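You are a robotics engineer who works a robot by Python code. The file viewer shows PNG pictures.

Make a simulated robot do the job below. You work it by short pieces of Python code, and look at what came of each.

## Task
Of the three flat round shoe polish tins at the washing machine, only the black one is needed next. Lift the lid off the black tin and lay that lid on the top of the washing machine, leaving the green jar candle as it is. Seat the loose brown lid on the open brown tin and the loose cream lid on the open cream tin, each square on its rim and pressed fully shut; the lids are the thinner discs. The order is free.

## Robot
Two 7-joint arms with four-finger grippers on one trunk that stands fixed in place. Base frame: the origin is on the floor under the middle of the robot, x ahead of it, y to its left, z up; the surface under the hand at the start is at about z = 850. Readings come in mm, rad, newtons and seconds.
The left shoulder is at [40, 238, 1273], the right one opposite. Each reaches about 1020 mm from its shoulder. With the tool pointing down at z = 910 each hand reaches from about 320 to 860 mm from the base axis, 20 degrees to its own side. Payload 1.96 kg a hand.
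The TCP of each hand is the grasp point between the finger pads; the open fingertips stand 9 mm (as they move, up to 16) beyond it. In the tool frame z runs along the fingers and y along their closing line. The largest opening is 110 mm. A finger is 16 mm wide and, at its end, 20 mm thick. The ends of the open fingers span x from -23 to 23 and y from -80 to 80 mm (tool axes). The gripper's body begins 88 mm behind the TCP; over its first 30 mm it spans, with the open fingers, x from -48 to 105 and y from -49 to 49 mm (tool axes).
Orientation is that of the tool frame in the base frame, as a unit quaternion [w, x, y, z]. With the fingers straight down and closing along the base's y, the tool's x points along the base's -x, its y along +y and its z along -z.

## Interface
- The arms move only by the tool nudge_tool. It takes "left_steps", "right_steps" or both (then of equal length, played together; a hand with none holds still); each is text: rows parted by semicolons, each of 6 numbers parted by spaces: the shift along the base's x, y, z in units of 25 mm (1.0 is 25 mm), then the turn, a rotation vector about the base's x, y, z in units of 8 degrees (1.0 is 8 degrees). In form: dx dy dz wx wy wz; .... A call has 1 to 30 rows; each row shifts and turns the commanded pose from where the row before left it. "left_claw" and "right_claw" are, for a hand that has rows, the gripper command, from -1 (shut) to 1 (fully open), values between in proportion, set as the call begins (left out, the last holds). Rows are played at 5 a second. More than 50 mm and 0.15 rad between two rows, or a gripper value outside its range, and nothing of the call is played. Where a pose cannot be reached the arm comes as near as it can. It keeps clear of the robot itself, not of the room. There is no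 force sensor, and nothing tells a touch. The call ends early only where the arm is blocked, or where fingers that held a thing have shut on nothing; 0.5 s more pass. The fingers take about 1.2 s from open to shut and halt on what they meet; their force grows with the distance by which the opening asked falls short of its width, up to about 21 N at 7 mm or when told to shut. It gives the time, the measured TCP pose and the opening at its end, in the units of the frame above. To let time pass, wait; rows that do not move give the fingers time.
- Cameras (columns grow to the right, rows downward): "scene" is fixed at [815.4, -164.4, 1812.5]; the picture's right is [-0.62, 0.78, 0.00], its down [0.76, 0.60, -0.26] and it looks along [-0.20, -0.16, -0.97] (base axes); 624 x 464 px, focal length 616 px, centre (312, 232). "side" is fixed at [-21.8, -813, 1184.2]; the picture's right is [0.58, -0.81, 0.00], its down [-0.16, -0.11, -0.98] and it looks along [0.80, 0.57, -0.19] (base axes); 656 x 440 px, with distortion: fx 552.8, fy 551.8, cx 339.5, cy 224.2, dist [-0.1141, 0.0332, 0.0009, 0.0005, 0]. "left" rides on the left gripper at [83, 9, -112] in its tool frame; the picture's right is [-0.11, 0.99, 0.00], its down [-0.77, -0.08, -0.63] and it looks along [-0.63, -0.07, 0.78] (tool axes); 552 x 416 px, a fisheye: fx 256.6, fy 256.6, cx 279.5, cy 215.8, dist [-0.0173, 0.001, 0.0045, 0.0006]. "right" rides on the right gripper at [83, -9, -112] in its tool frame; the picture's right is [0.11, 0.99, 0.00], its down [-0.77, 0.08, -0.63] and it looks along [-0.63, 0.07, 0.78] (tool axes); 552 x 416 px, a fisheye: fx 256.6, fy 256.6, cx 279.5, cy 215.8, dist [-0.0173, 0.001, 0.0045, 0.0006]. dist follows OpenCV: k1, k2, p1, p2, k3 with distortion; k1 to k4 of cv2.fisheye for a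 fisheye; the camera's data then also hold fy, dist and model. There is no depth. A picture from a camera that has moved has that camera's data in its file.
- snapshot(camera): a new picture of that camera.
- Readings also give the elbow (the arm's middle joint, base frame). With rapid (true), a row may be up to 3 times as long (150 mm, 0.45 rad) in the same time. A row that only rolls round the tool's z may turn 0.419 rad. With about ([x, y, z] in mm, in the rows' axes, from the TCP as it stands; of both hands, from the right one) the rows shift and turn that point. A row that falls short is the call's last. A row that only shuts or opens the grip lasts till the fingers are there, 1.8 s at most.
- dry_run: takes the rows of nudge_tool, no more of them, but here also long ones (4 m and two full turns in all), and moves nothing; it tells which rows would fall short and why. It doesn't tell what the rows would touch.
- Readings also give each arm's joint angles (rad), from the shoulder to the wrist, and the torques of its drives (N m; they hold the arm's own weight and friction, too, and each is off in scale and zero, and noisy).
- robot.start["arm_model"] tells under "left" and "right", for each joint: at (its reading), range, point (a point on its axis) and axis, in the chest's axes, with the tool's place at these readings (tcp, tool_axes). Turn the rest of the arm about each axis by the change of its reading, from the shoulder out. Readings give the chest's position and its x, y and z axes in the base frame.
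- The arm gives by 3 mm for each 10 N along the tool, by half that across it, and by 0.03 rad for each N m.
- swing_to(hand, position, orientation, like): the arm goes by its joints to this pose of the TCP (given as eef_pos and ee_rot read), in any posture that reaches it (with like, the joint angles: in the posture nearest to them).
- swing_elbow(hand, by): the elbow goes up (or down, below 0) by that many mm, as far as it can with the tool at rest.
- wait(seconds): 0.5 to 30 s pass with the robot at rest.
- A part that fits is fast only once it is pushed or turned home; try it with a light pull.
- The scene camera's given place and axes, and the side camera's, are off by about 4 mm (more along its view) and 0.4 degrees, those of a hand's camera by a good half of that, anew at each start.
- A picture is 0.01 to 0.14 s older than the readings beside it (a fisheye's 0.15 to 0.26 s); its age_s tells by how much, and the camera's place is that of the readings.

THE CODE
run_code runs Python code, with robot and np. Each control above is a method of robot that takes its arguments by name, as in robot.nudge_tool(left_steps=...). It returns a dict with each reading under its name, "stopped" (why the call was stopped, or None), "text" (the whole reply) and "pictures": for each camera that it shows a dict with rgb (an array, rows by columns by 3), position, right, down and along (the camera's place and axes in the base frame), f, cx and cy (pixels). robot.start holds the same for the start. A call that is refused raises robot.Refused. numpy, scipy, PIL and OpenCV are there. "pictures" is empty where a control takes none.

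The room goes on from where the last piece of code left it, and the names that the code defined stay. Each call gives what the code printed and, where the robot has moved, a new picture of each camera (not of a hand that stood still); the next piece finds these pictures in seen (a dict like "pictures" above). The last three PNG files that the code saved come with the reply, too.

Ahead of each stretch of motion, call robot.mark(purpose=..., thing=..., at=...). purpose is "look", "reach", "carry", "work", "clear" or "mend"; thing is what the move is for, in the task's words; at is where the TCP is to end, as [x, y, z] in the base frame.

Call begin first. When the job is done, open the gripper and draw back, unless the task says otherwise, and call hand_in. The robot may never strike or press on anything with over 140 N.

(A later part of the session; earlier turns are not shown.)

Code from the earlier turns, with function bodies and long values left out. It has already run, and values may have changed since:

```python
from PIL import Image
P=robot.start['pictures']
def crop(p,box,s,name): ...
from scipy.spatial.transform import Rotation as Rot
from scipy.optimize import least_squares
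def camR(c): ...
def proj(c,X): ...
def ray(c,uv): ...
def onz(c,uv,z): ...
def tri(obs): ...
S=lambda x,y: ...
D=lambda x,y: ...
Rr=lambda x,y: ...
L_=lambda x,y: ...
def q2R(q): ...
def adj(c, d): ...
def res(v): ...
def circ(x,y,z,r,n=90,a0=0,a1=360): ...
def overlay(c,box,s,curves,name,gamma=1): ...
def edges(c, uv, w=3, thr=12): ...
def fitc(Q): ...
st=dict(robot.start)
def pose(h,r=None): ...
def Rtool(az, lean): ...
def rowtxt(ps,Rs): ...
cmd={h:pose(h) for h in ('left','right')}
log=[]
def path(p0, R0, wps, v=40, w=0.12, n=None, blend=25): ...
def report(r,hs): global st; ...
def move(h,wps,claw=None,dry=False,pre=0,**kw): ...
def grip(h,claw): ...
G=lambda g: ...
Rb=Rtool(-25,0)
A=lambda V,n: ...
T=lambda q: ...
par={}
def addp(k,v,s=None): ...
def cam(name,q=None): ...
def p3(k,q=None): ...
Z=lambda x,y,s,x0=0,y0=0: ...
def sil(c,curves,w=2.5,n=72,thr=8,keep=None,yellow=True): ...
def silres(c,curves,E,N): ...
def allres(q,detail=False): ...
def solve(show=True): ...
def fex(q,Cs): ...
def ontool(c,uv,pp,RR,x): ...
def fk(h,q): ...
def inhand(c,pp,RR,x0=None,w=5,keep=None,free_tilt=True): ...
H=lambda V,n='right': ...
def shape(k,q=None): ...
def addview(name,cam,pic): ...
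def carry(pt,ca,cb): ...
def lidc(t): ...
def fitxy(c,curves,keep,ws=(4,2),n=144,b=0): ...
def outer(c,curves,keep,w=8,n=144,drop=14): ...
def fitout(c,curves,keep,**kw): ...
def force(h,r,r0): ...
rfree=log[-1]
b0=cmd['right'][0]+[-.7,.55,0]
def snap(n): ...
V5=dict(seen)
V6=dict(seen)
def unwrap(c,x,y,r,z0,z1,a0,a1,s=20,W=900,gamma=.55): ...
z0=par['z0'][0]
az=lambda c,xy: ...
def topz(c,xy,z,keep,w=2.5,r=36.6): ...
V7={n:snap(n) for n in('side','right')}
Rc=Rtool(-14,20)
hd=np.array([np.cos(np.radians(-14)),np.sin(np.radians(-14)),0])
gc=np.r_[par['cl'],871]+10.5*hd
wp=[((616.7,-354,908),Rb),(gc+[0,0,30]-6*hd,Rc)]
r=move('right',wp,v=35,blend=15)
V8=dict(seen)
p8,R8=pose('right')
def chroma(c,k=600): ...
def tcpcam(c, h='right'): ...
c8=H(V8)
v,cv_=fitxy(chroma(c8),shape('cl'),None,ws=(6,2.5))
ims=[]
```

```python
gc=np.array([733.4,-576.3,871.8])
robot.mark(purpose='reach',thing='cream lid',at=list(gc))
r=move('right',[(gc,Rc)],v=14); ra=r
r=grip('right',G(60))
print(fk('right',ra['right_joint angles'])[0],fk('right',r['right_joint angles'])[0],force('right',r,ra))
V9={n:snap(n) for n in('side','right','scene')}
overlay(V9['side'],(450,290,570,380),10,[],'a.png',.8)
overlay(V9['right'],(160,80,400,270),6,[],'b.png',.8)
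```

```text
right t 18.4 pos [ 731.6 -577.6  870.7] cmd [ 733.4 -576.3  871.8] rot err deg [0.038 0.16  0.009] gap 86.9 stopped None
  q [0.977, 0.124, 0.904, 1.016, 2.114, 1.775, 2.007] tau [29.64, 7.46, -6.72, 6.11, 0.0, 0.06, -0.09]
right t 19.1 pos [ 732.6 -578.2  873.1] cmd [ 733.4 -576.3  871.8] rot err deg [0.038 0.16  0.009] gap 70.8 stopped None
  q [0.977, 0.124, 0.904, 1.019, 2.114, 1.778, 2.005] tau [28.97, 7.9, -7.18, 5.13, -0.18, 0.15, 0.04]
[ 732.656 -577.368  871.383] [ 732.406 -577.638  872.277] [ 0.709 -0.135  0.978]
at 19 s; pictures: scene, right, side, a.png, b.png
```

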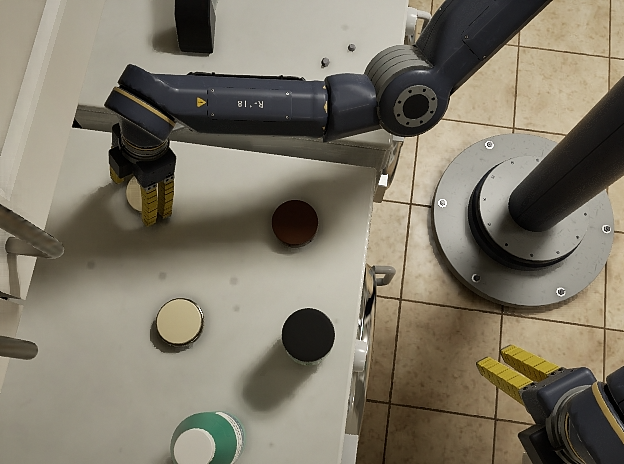

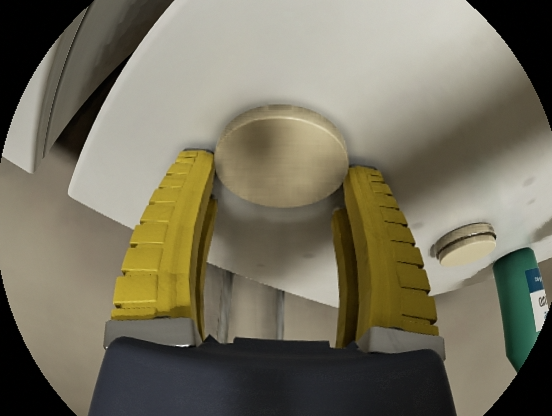

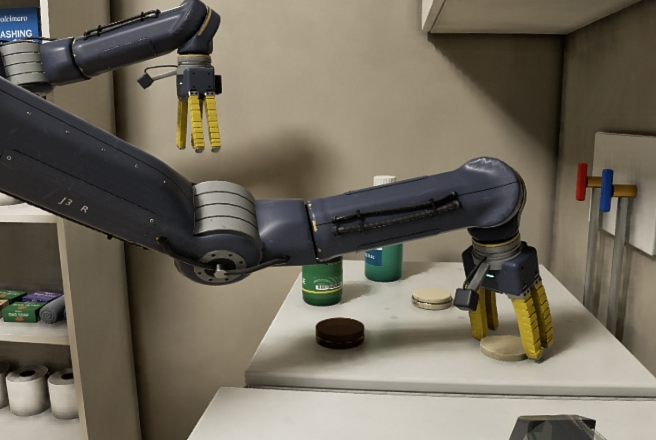

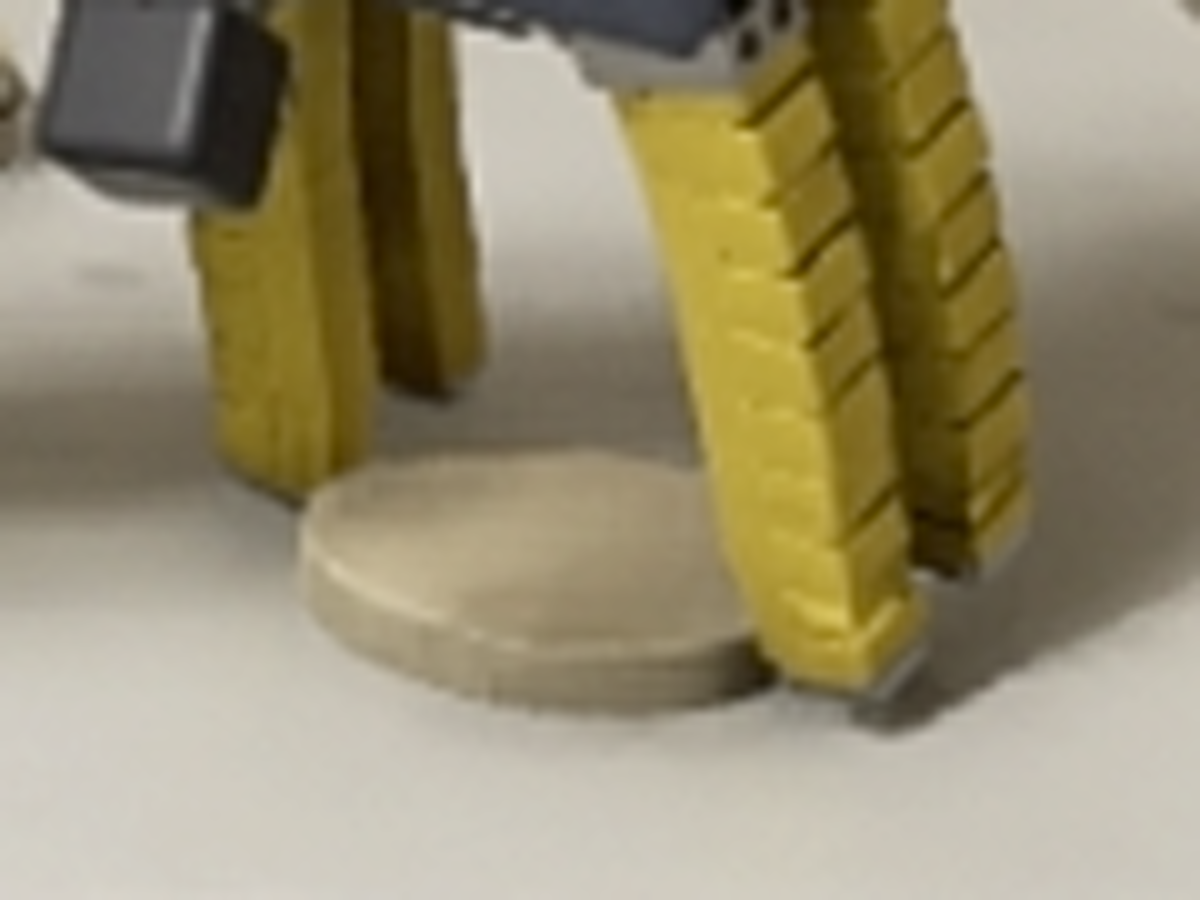

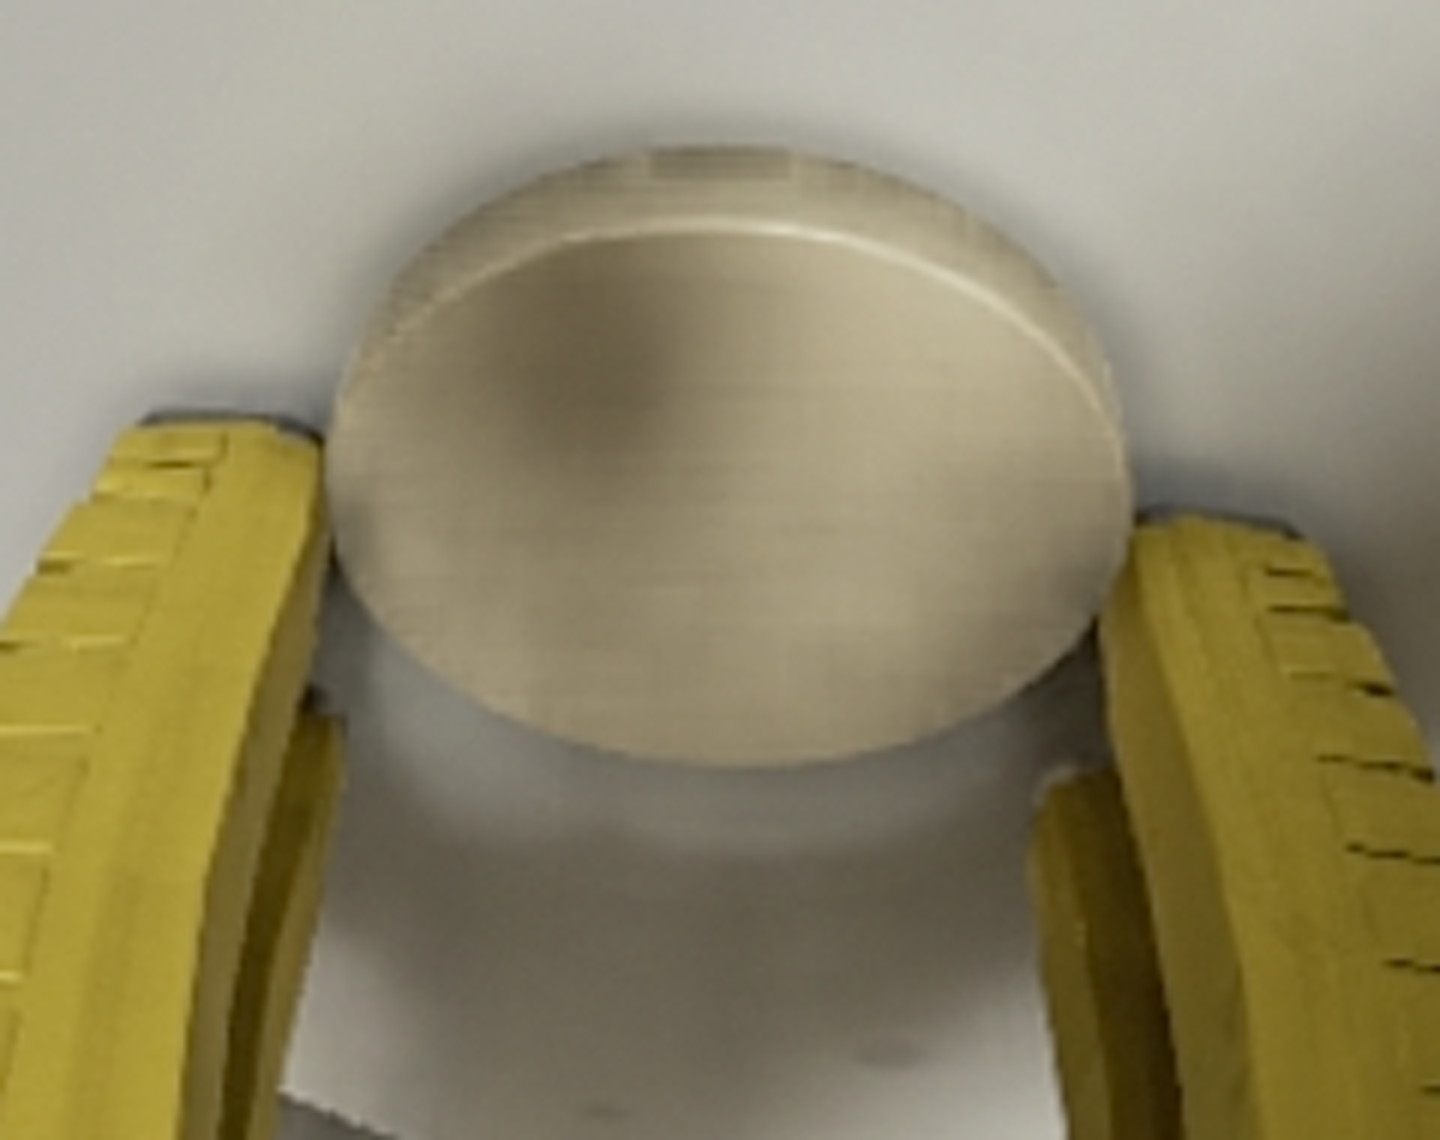

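```python
c9=H(V9); p9,R9=tcpcam(V9['right'])
v9,_=inhand(chroma(c9),p9,R9,[723,-576,858],w=6,keep=lambda a,p:30<a<150 or 190<a<350,free_tilt=False)
v9t,_=inhand(chroma(c9),p9,R9,v9[:3],w=3,keep=lambda a,p:30<a<150 or 190<a<350)
off=v9[:3]-p9; print(off,p9)
tc=np.r_[par['ct']-off[:2],897.]
robot.mark(purpose='carry',thing='cream lid',at=[tc[0],tc[1],883])
r=move('right',[(gc+[0,0,34],Rc),(tc+[0,0,12],Rc),(tc,Rc)],v=28,blend=14)
V10={n:snap(n) for n in('side','right','scene')}
overlay(H(V10,'side'),(385,250,485,325),12,[],'a.png',.8)
overlay(V10['right'],(160,60,400,250),6,[],'b.png',.8)
overlay(V10['scene'],(130,270,240,370),10,[],'c.png',.8)
```

```text
top centre [ 723.067 -576.377  856.535] tilt deg [-0.    -0.003] in tool [14.098 -0.165 11.044] 54 0.1504098130452789
top centre [ 723.389 -576.409  856.163] tilt deg [-0.085 -0.54 ] in tool [13.923 -0.118 11.503] 54 0.16192751917414555
[ -9.297   2.151 -15.156] [ 732.364 -578.527  871.691]
right t 21.9 pos [ 858.1 -398.1  896.7] cmd [ 857.845 -395.505  897.   ] rot err deg [0.038 0.16  0.009] gap 70.3 stopped None
  q [1.178, 0.005, 0.796, 0.574, 2.046, 1.496, 2.539] tau [34.42, 3.34, -5.39, 5.4, -0.03, -0.05, -0.08]
at 22 s; pictures: scene, right, side, a.png, b.png, c.png
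```

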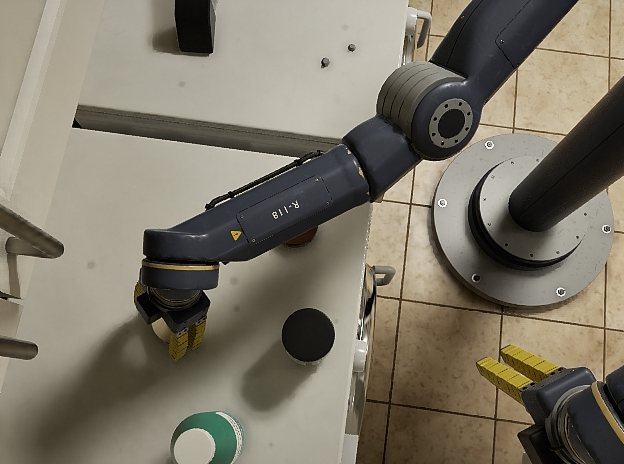

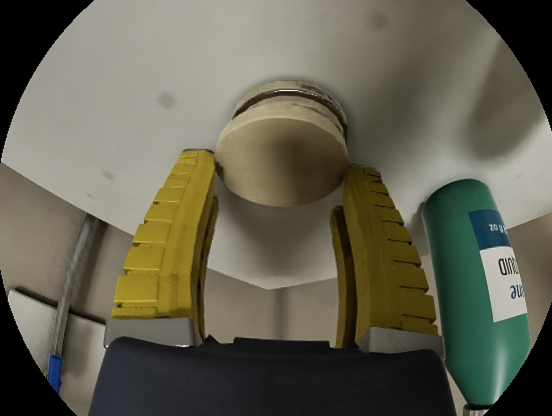

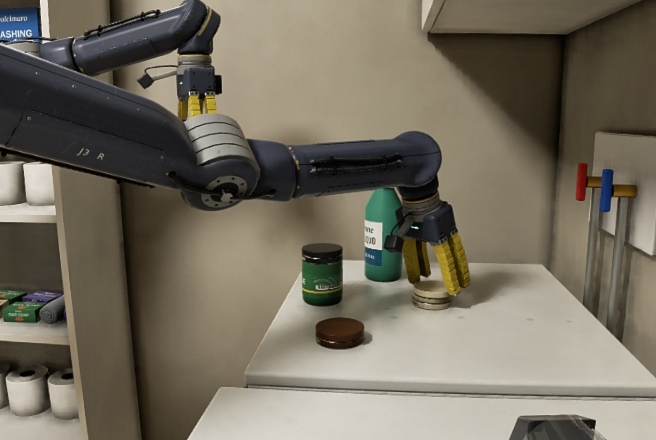

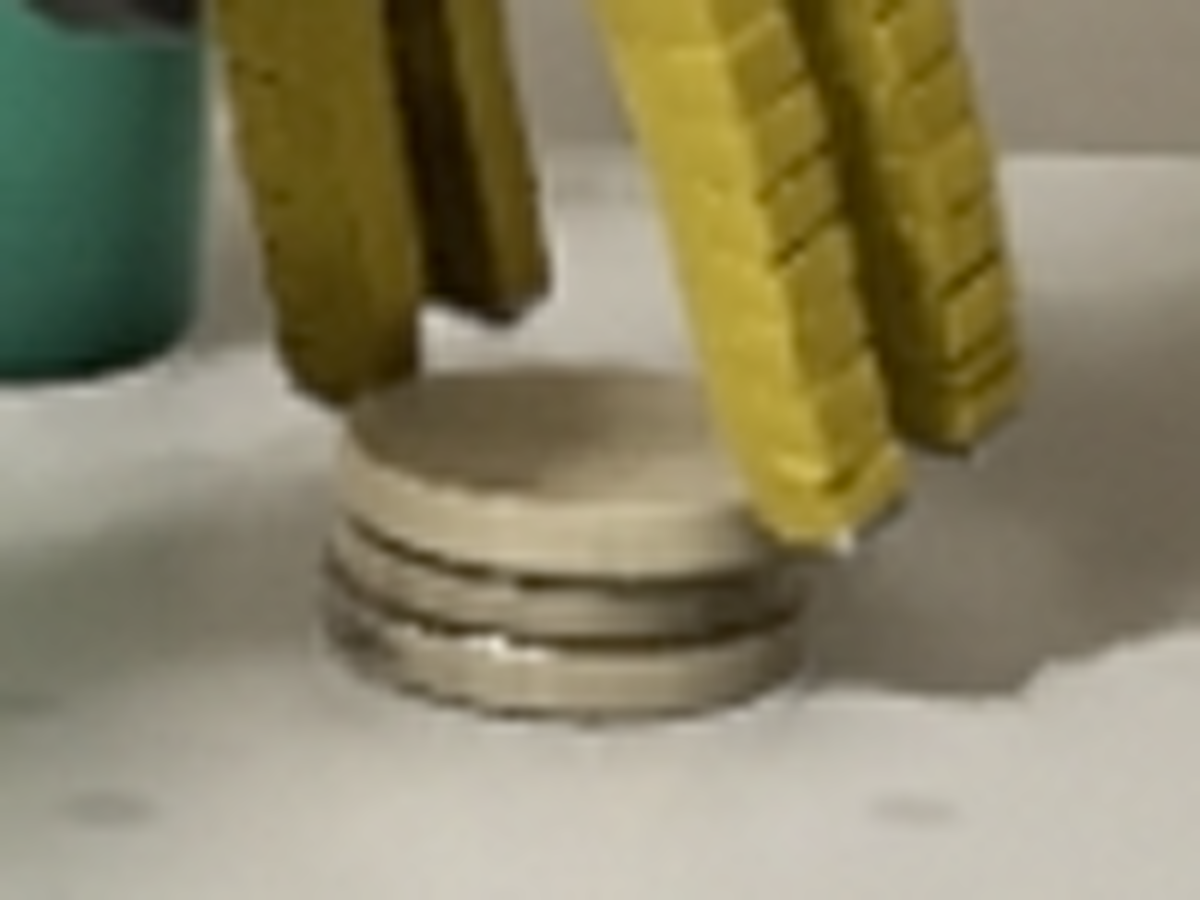

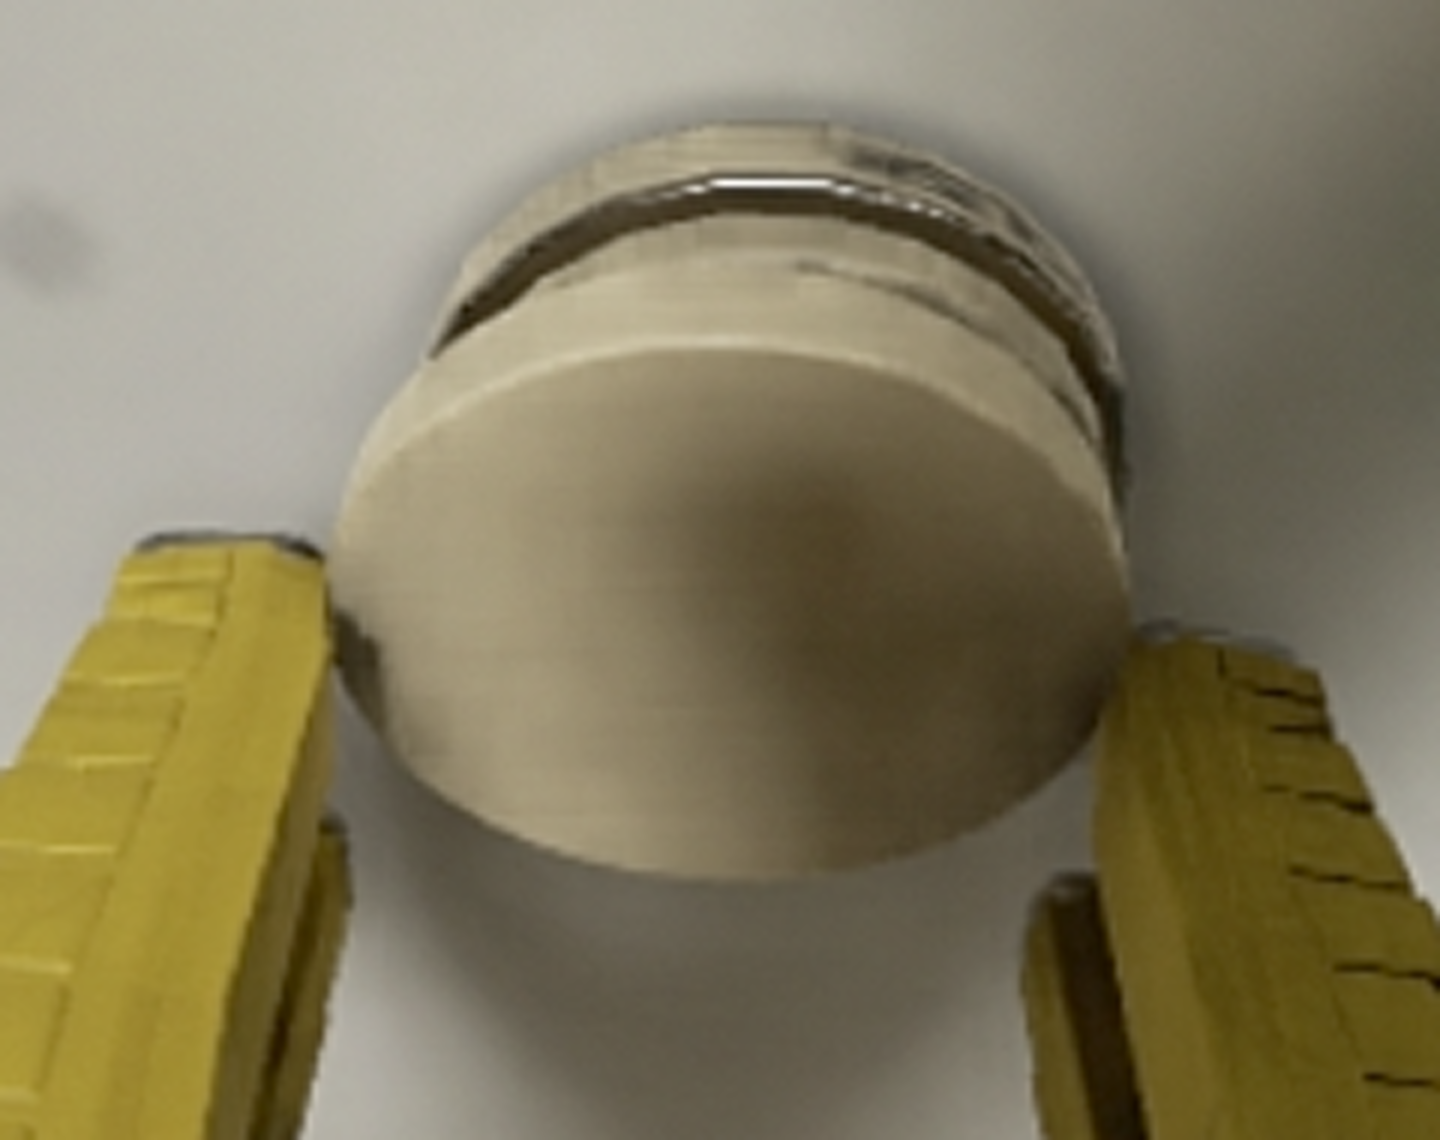

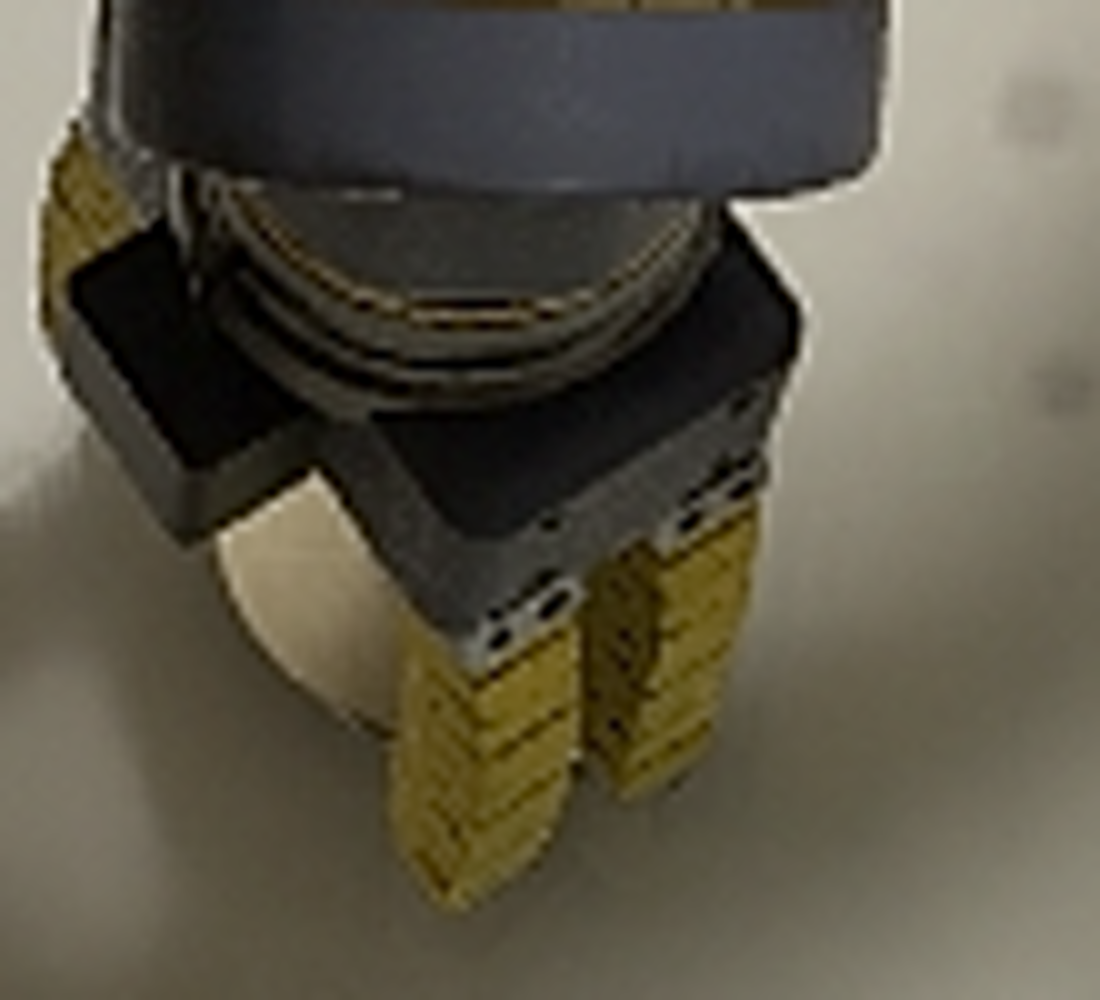

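```python
c10=H(V10); p10,R10=tcpcam(V10['right']); print(p10,fk('right',st['right_joint angles'])[0])
l10=carry(v9[:3],c9,c10); print('carried',l10)
vv,cvv=inhand(chroma(c10),p10,R10,l10,w=3,keep=lambda a,p:40<a<140 or 185<a<215 or a>345,free_tilt=False)
zt=v9[2]-par['hL'][0]
for zz in (zt,zt+1):
    vt,ct_=fitxy(chroma(c10),[circ(*par['ct'],zz+z,36.9,180) for z in (.3,9.5)],lambda a,p:205<a<335,ws=(9,3,2))
    print(zz,'tin-lid (foot)',par['ct']+vt-l10[:2])
    pn=onz(c10,[Z(*u,6,160,60) for u in [(525,293),(580,250),(640,226),(700,215),(770,212),(840,216),(900,234),(960,266),(1010,303),(1060,355),(1090,410)]],zz+10.7)
    print('neck foot',fitc(pn), least_squares(lambda v:np.hypot(*(pn[:,:2]-v).T)-33.7,par['ct']).x-l10[:2])
overlay(c10,(190,65,380,220),7,ct_+lidc(l10),'a.png',.8)
tin=par['ct']+vt
overlay(H(V10,'side'),(400,265,470,320),18,shape('ct')+lidc(np.r_[l10[:2]-vt,l10[2]]),'b.png',.8)
overlay(H(V10,'scene'),(140,295,200,355),16,shape('ct')+lidc(np.r_[l10[:2]-vt,l10[2]]),'c.png',.8)
```

```text
[ 857.747 -398.783  895.903] [ 857.794 -397.413  896.317]
carried [ 848.504 -396.637  880.713]
top centre [ 851.438 -398.279  878.864] tilt deg [-0.001 -0.   ] in tool [11.679 -1.051 13.887] 24 0.22890111185600404
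shift [ 6.743 -1.158] 47 0.7122338057253614
846.9915463585955 tin-lid (foot) [6.787 2.125]
neck foot (array([ 847.905, -393.332,   32.92 ]), np.float64(0.2163764235634602)) [0.289 3.027]
shift [ 6.132 -0.9  ] 49 0.8218361332465633
847.9915463585955 tin-lid (foot) [6.177 2.383]
neck foot (array([ 847.002, -393.205,   32.633]), np.float64(0.21504643979536553)) [-0.304  3.036]
at 22 s; pictures: a.png, b.png, c.png
```

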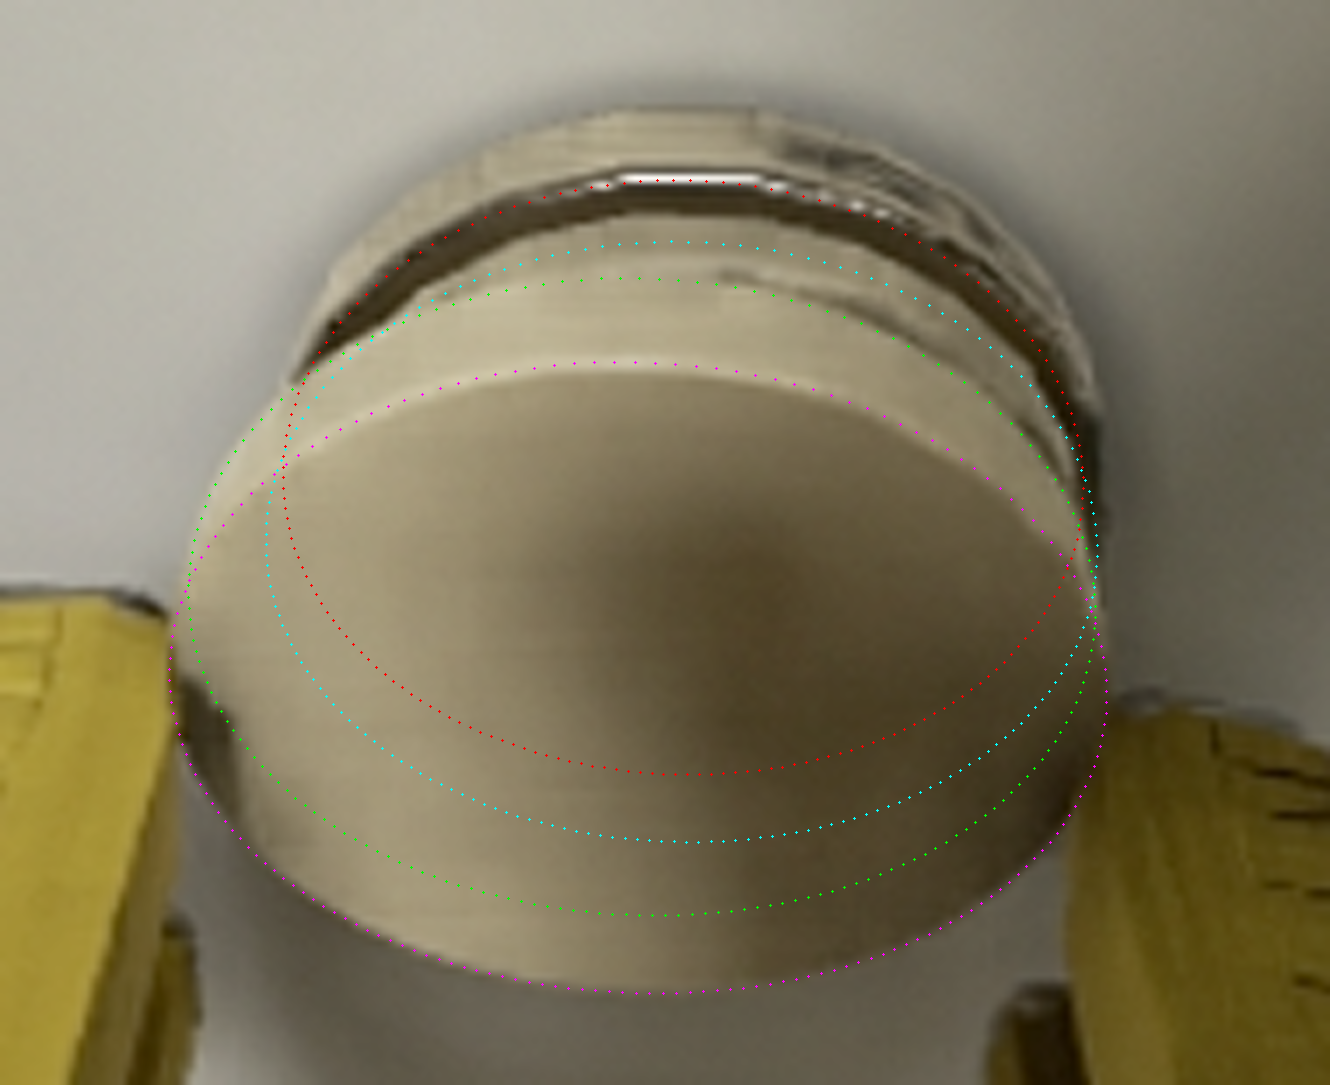

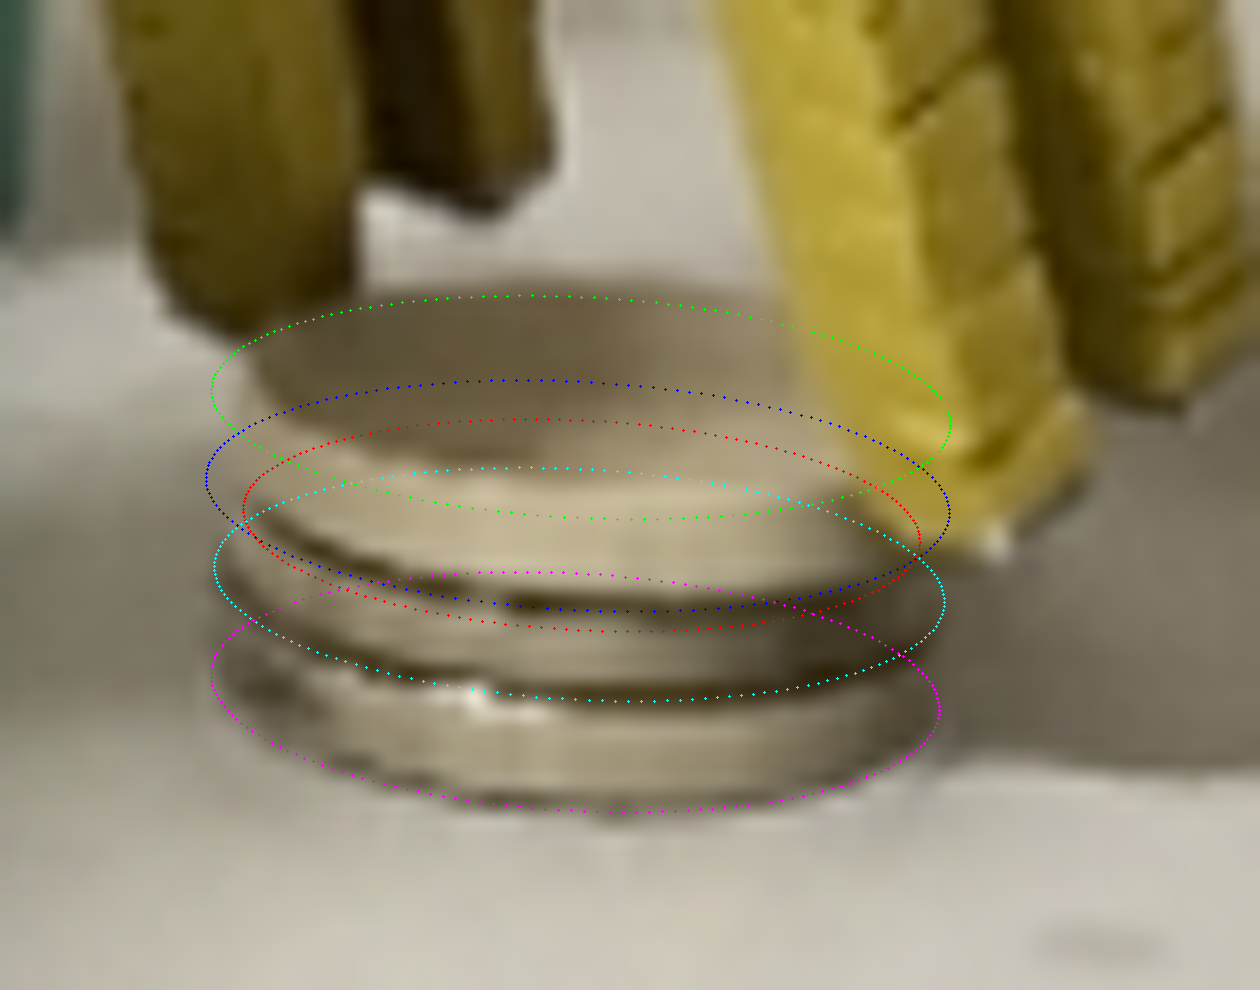

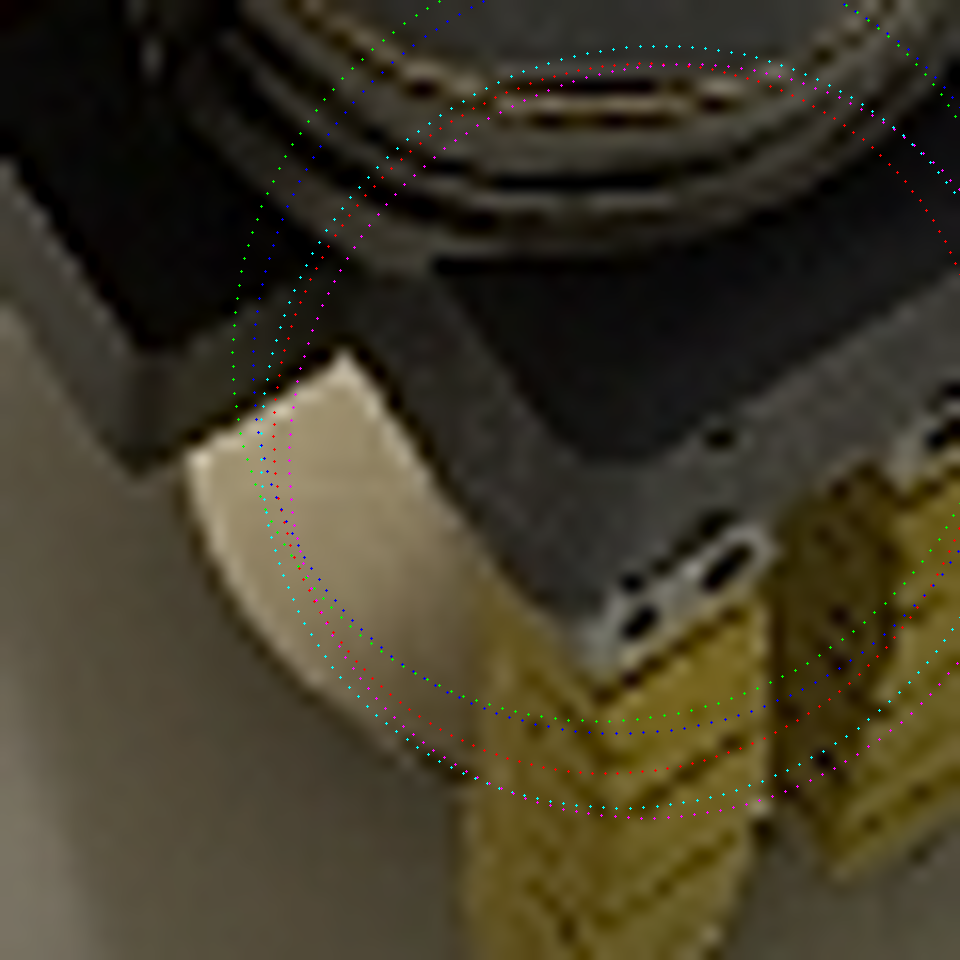

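```python
ft=[Z(*u,7,190,65) for u in [(700,107),(620,110),(550,127),(485,152),(420,190),(370,232),(330,278),(780,115),(850,138),(920,172),(990,226),(1050,294),(1090,370)]]
for zz in (zt,zt+1):
    pn=onz(c10,ft,zz+.3); print(zz,fitc(pn),least_squares(lambda v:np.hypot(*(pn[:,:2]-v).T)-36.9,par['ct']).x-l10[:2])
cs0=H(P,'scene')
e,i=edges(cs0,proj(cs0,circ(*p3('ct'),33.8)),1.5); ts,_=fitc(onz(cs0,e,z0+18.5)); print('tin scene',ts)
e,i=edges(cs0,proj(cs0,circ(*p3('cl'),36.7)),1.5); ls,_=fitc(onz(cs0,e,z0+9.8)); print('lid scene',ls)
cs=H(V10,'scene')
for zl in (881.5,883):
    E,N=sil(cs,[circ(*l10[:2],zl,ls[2],360)],w=3,n=180,keep=lambda a,p:122<a<162,yellow=False,thr=5)
    q=onz(cs,E,zl)[:,:2]-ts[:2]; print(zl,np.c_[np.degrees(np.arctan2(q[:,1],q[:,0])),np.hypot(*q.T)-ls[2]][::3].T)
overlay(H(V10,'side'),(400,265,470,320),18,shape('ct')+lidc(np.r_[par['ct']+[1,-3],882.7]),'b.png',.8)
```

```text
846.9915463585955 (array([ 847.655, -392.798,   35.831]), np.float64(0.16480566746655967)) [0.389 3.598]
847.9915463585955 (array([ 846.832, -392.687,   35.547]), np.float64(0.16351951280434918)) [-0.106  3.632]
tin scene [ 848.996 -393.123   33.819]
lid scene [ 721.743 -572.194   36.756]
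881.5 [[  0.497  -5.534 -10.552 -16.511 -22.394 -27.247 -33.039]
 [ -0.835  -0.322  -0.156   0.069   0.432   0.726   0.922]]
883 [[  0.471  -5.534 -10.589 -16.528 -22.409 -27.265 -33.054]
 [ -0.978  -0.322  -0.443  -0.074   0.288   0.436   0.63 ]]
at 22 s; pictures: b.png
```

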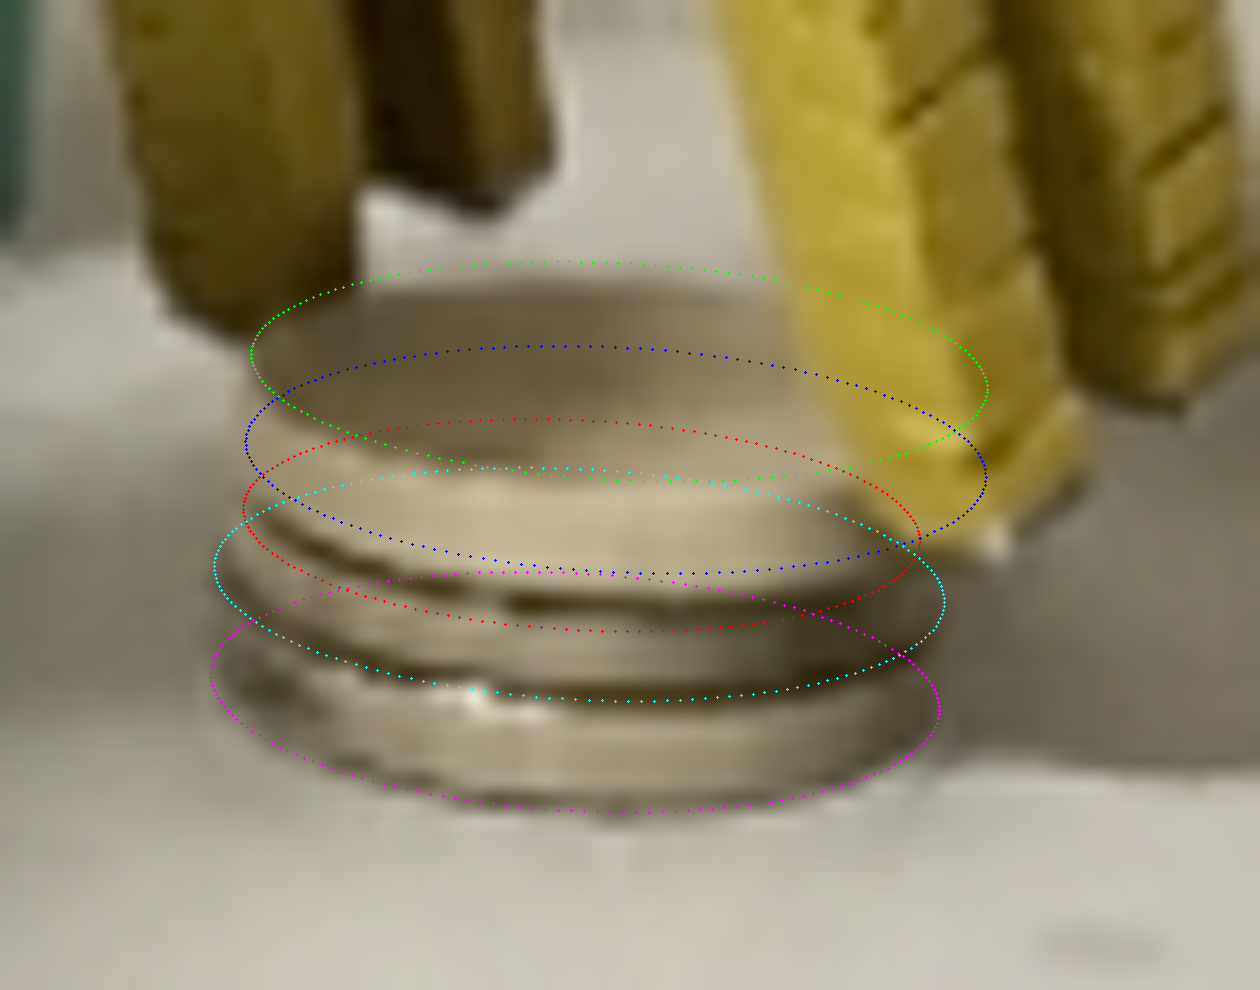

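```python
rfree=log[-1]
c0=cmd['right'][0]+[.4,3.2,0]
robot.mark(purpose='carry',thing='cream lid',at=list(c0+[0,0,-13]))
r=move('right',[(c0+[0,0,-2],Rc),(c0+[0,0,-13],Rc)],v=3.5,blend=1)
print(force('right',r,rfree),fk('right',r['right_joint angles'])[0])
def look_c():
    V={n:snap(n) for n in('side','right')}
    overlay(V['side'],(400,265,470,320),14,[],'a.png',.8)
    overlay(V['right'],(190,65,380,220),7,[],'b.png',.8)
    return V
V11=look_c()
```

```text
right t 23.4 pos [ 857.9 -393.6  887.4] cmd [ 858.245 -392.305  884.   ] rot err deg [0.051 0.272 0.007] gap 70.3 stopped None
  q [1.175, 0.005, 0.803, 0.55, 2.051, 1.464, 2.564] tau [30.3, 3.86, -4.4, 4.11, -0.11, -0.02, 0.01]
[-1.466  0.83   5.726] [ 858.779 -392.841  887.132]
at 23 s; pictures: scene, right, side, a.png, b.png
```

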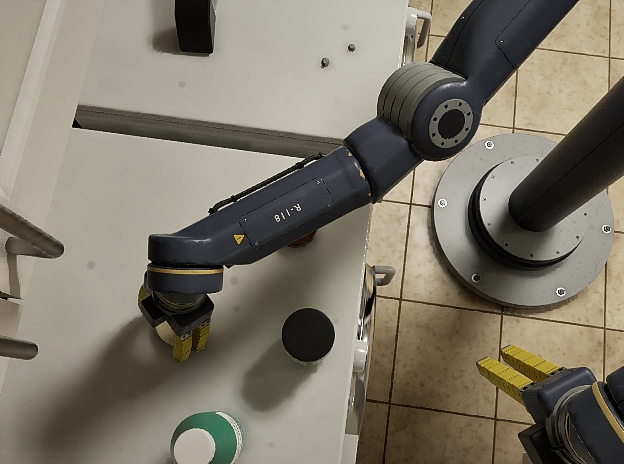

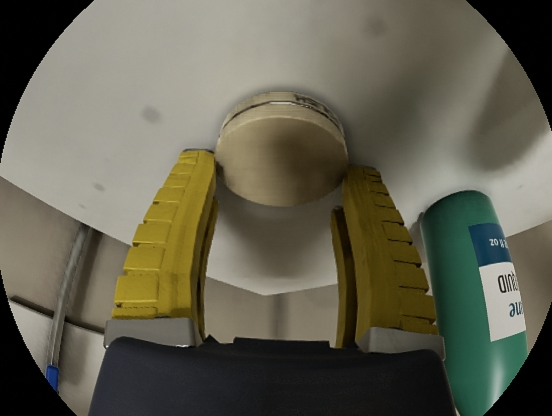

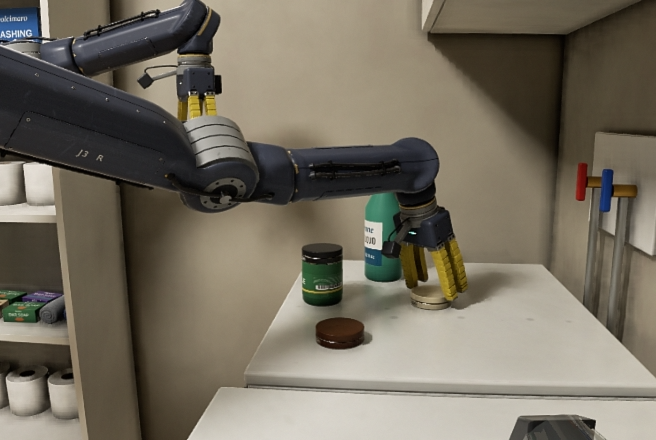

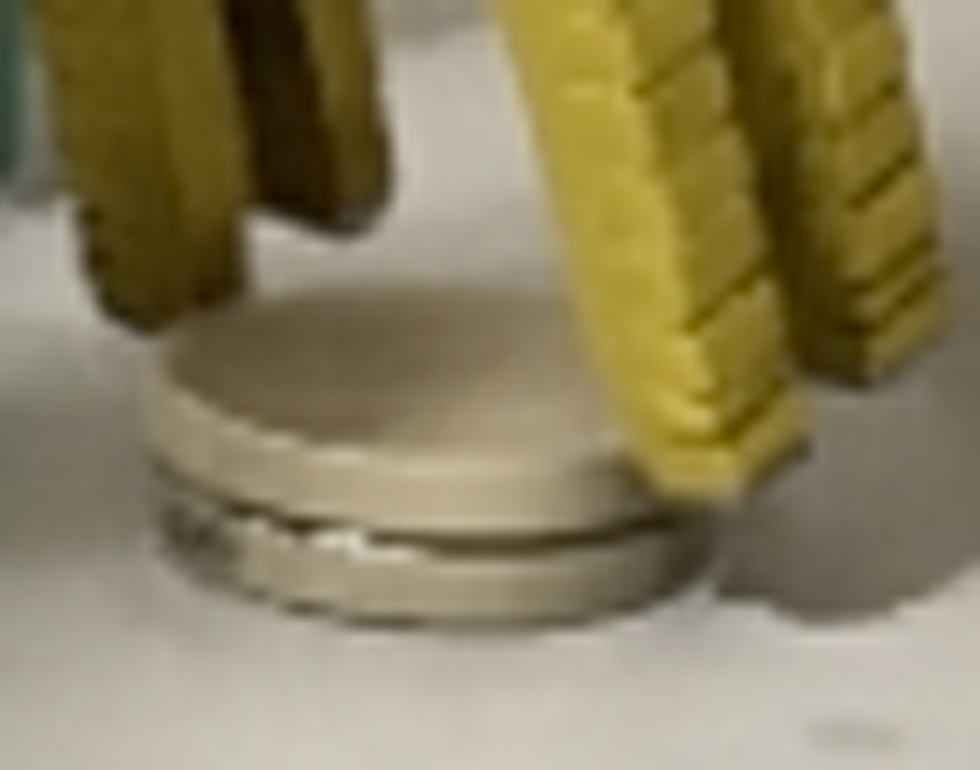

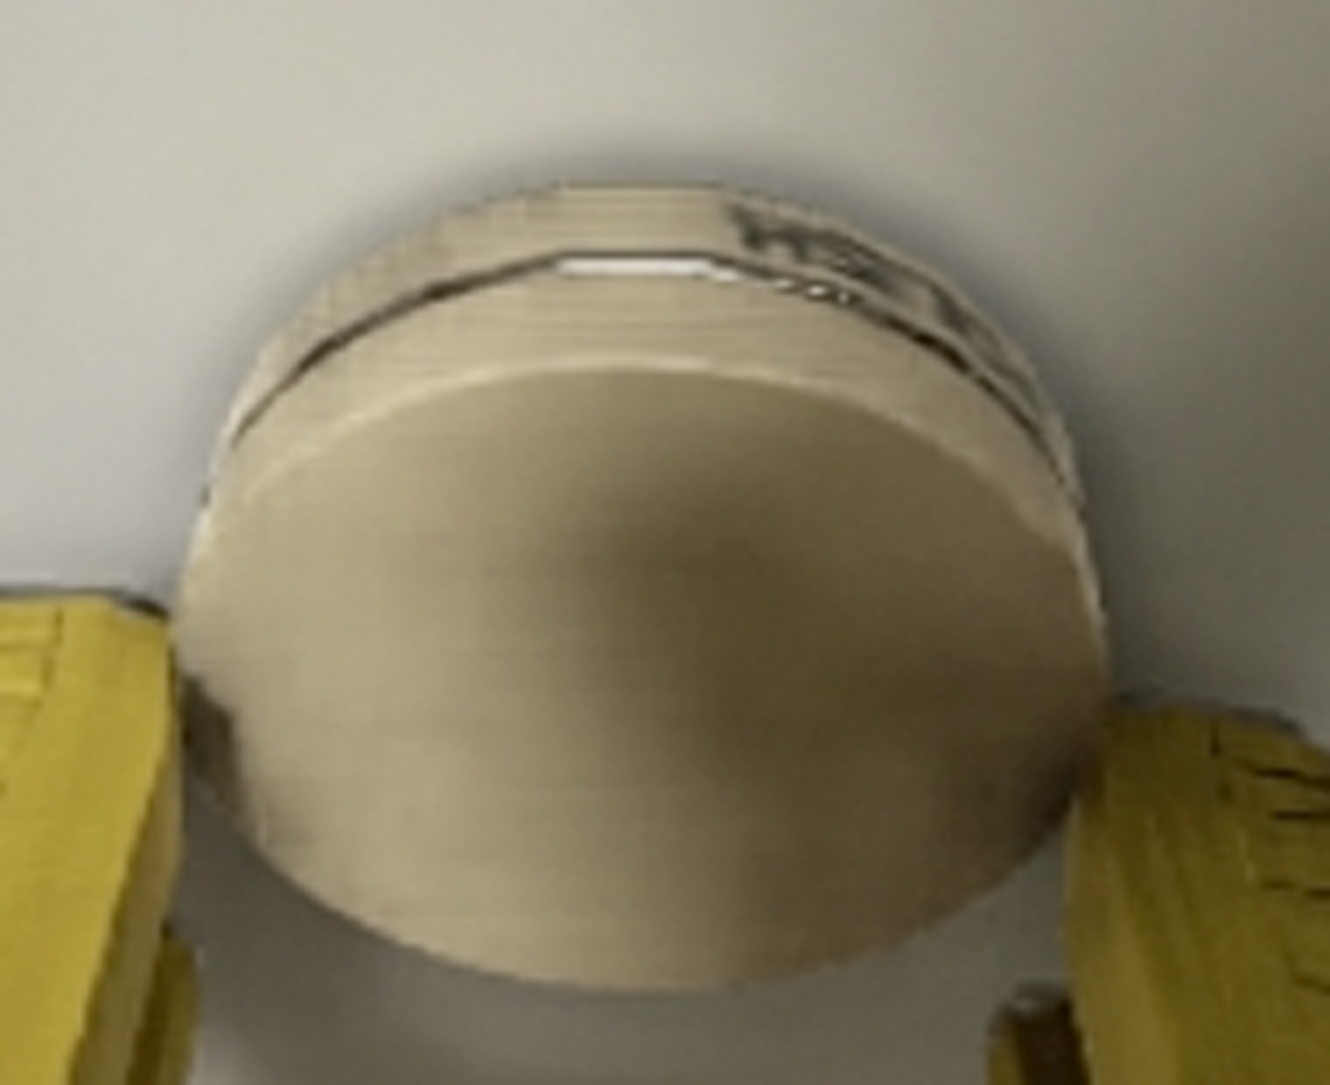

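```python
robot.mark(purpose='work',thing='cream lid',at=list(c0+[0,0,-15]))
r=move('right',[(c0+[0,-.3,-21]+.7*hd,Rc)],v=4)
print(force('right',r,rfree),fk('right',r['right_joint angles'])[0])
V12=look_c()
```

```text
right t 24.9 pos [ 860.1 -394.1  882.4] cmd [ 858.924 -392.774  876.   ] rot err deg [0.051 0.272 0.007] gap 72.4 stopped None
  q [1.187, 0.023, 0.806, 0.492, 2.056, 1.428, 2.599] tau [25.58, 3.8, -2.34, 2.46, -0.16, 0.13, 0.09]
[-2.83   1.293 12.577] [ 860.747 -393.624  881.5  ]
at 25 s; pictures: scene, right, side, a.png, b.png
```

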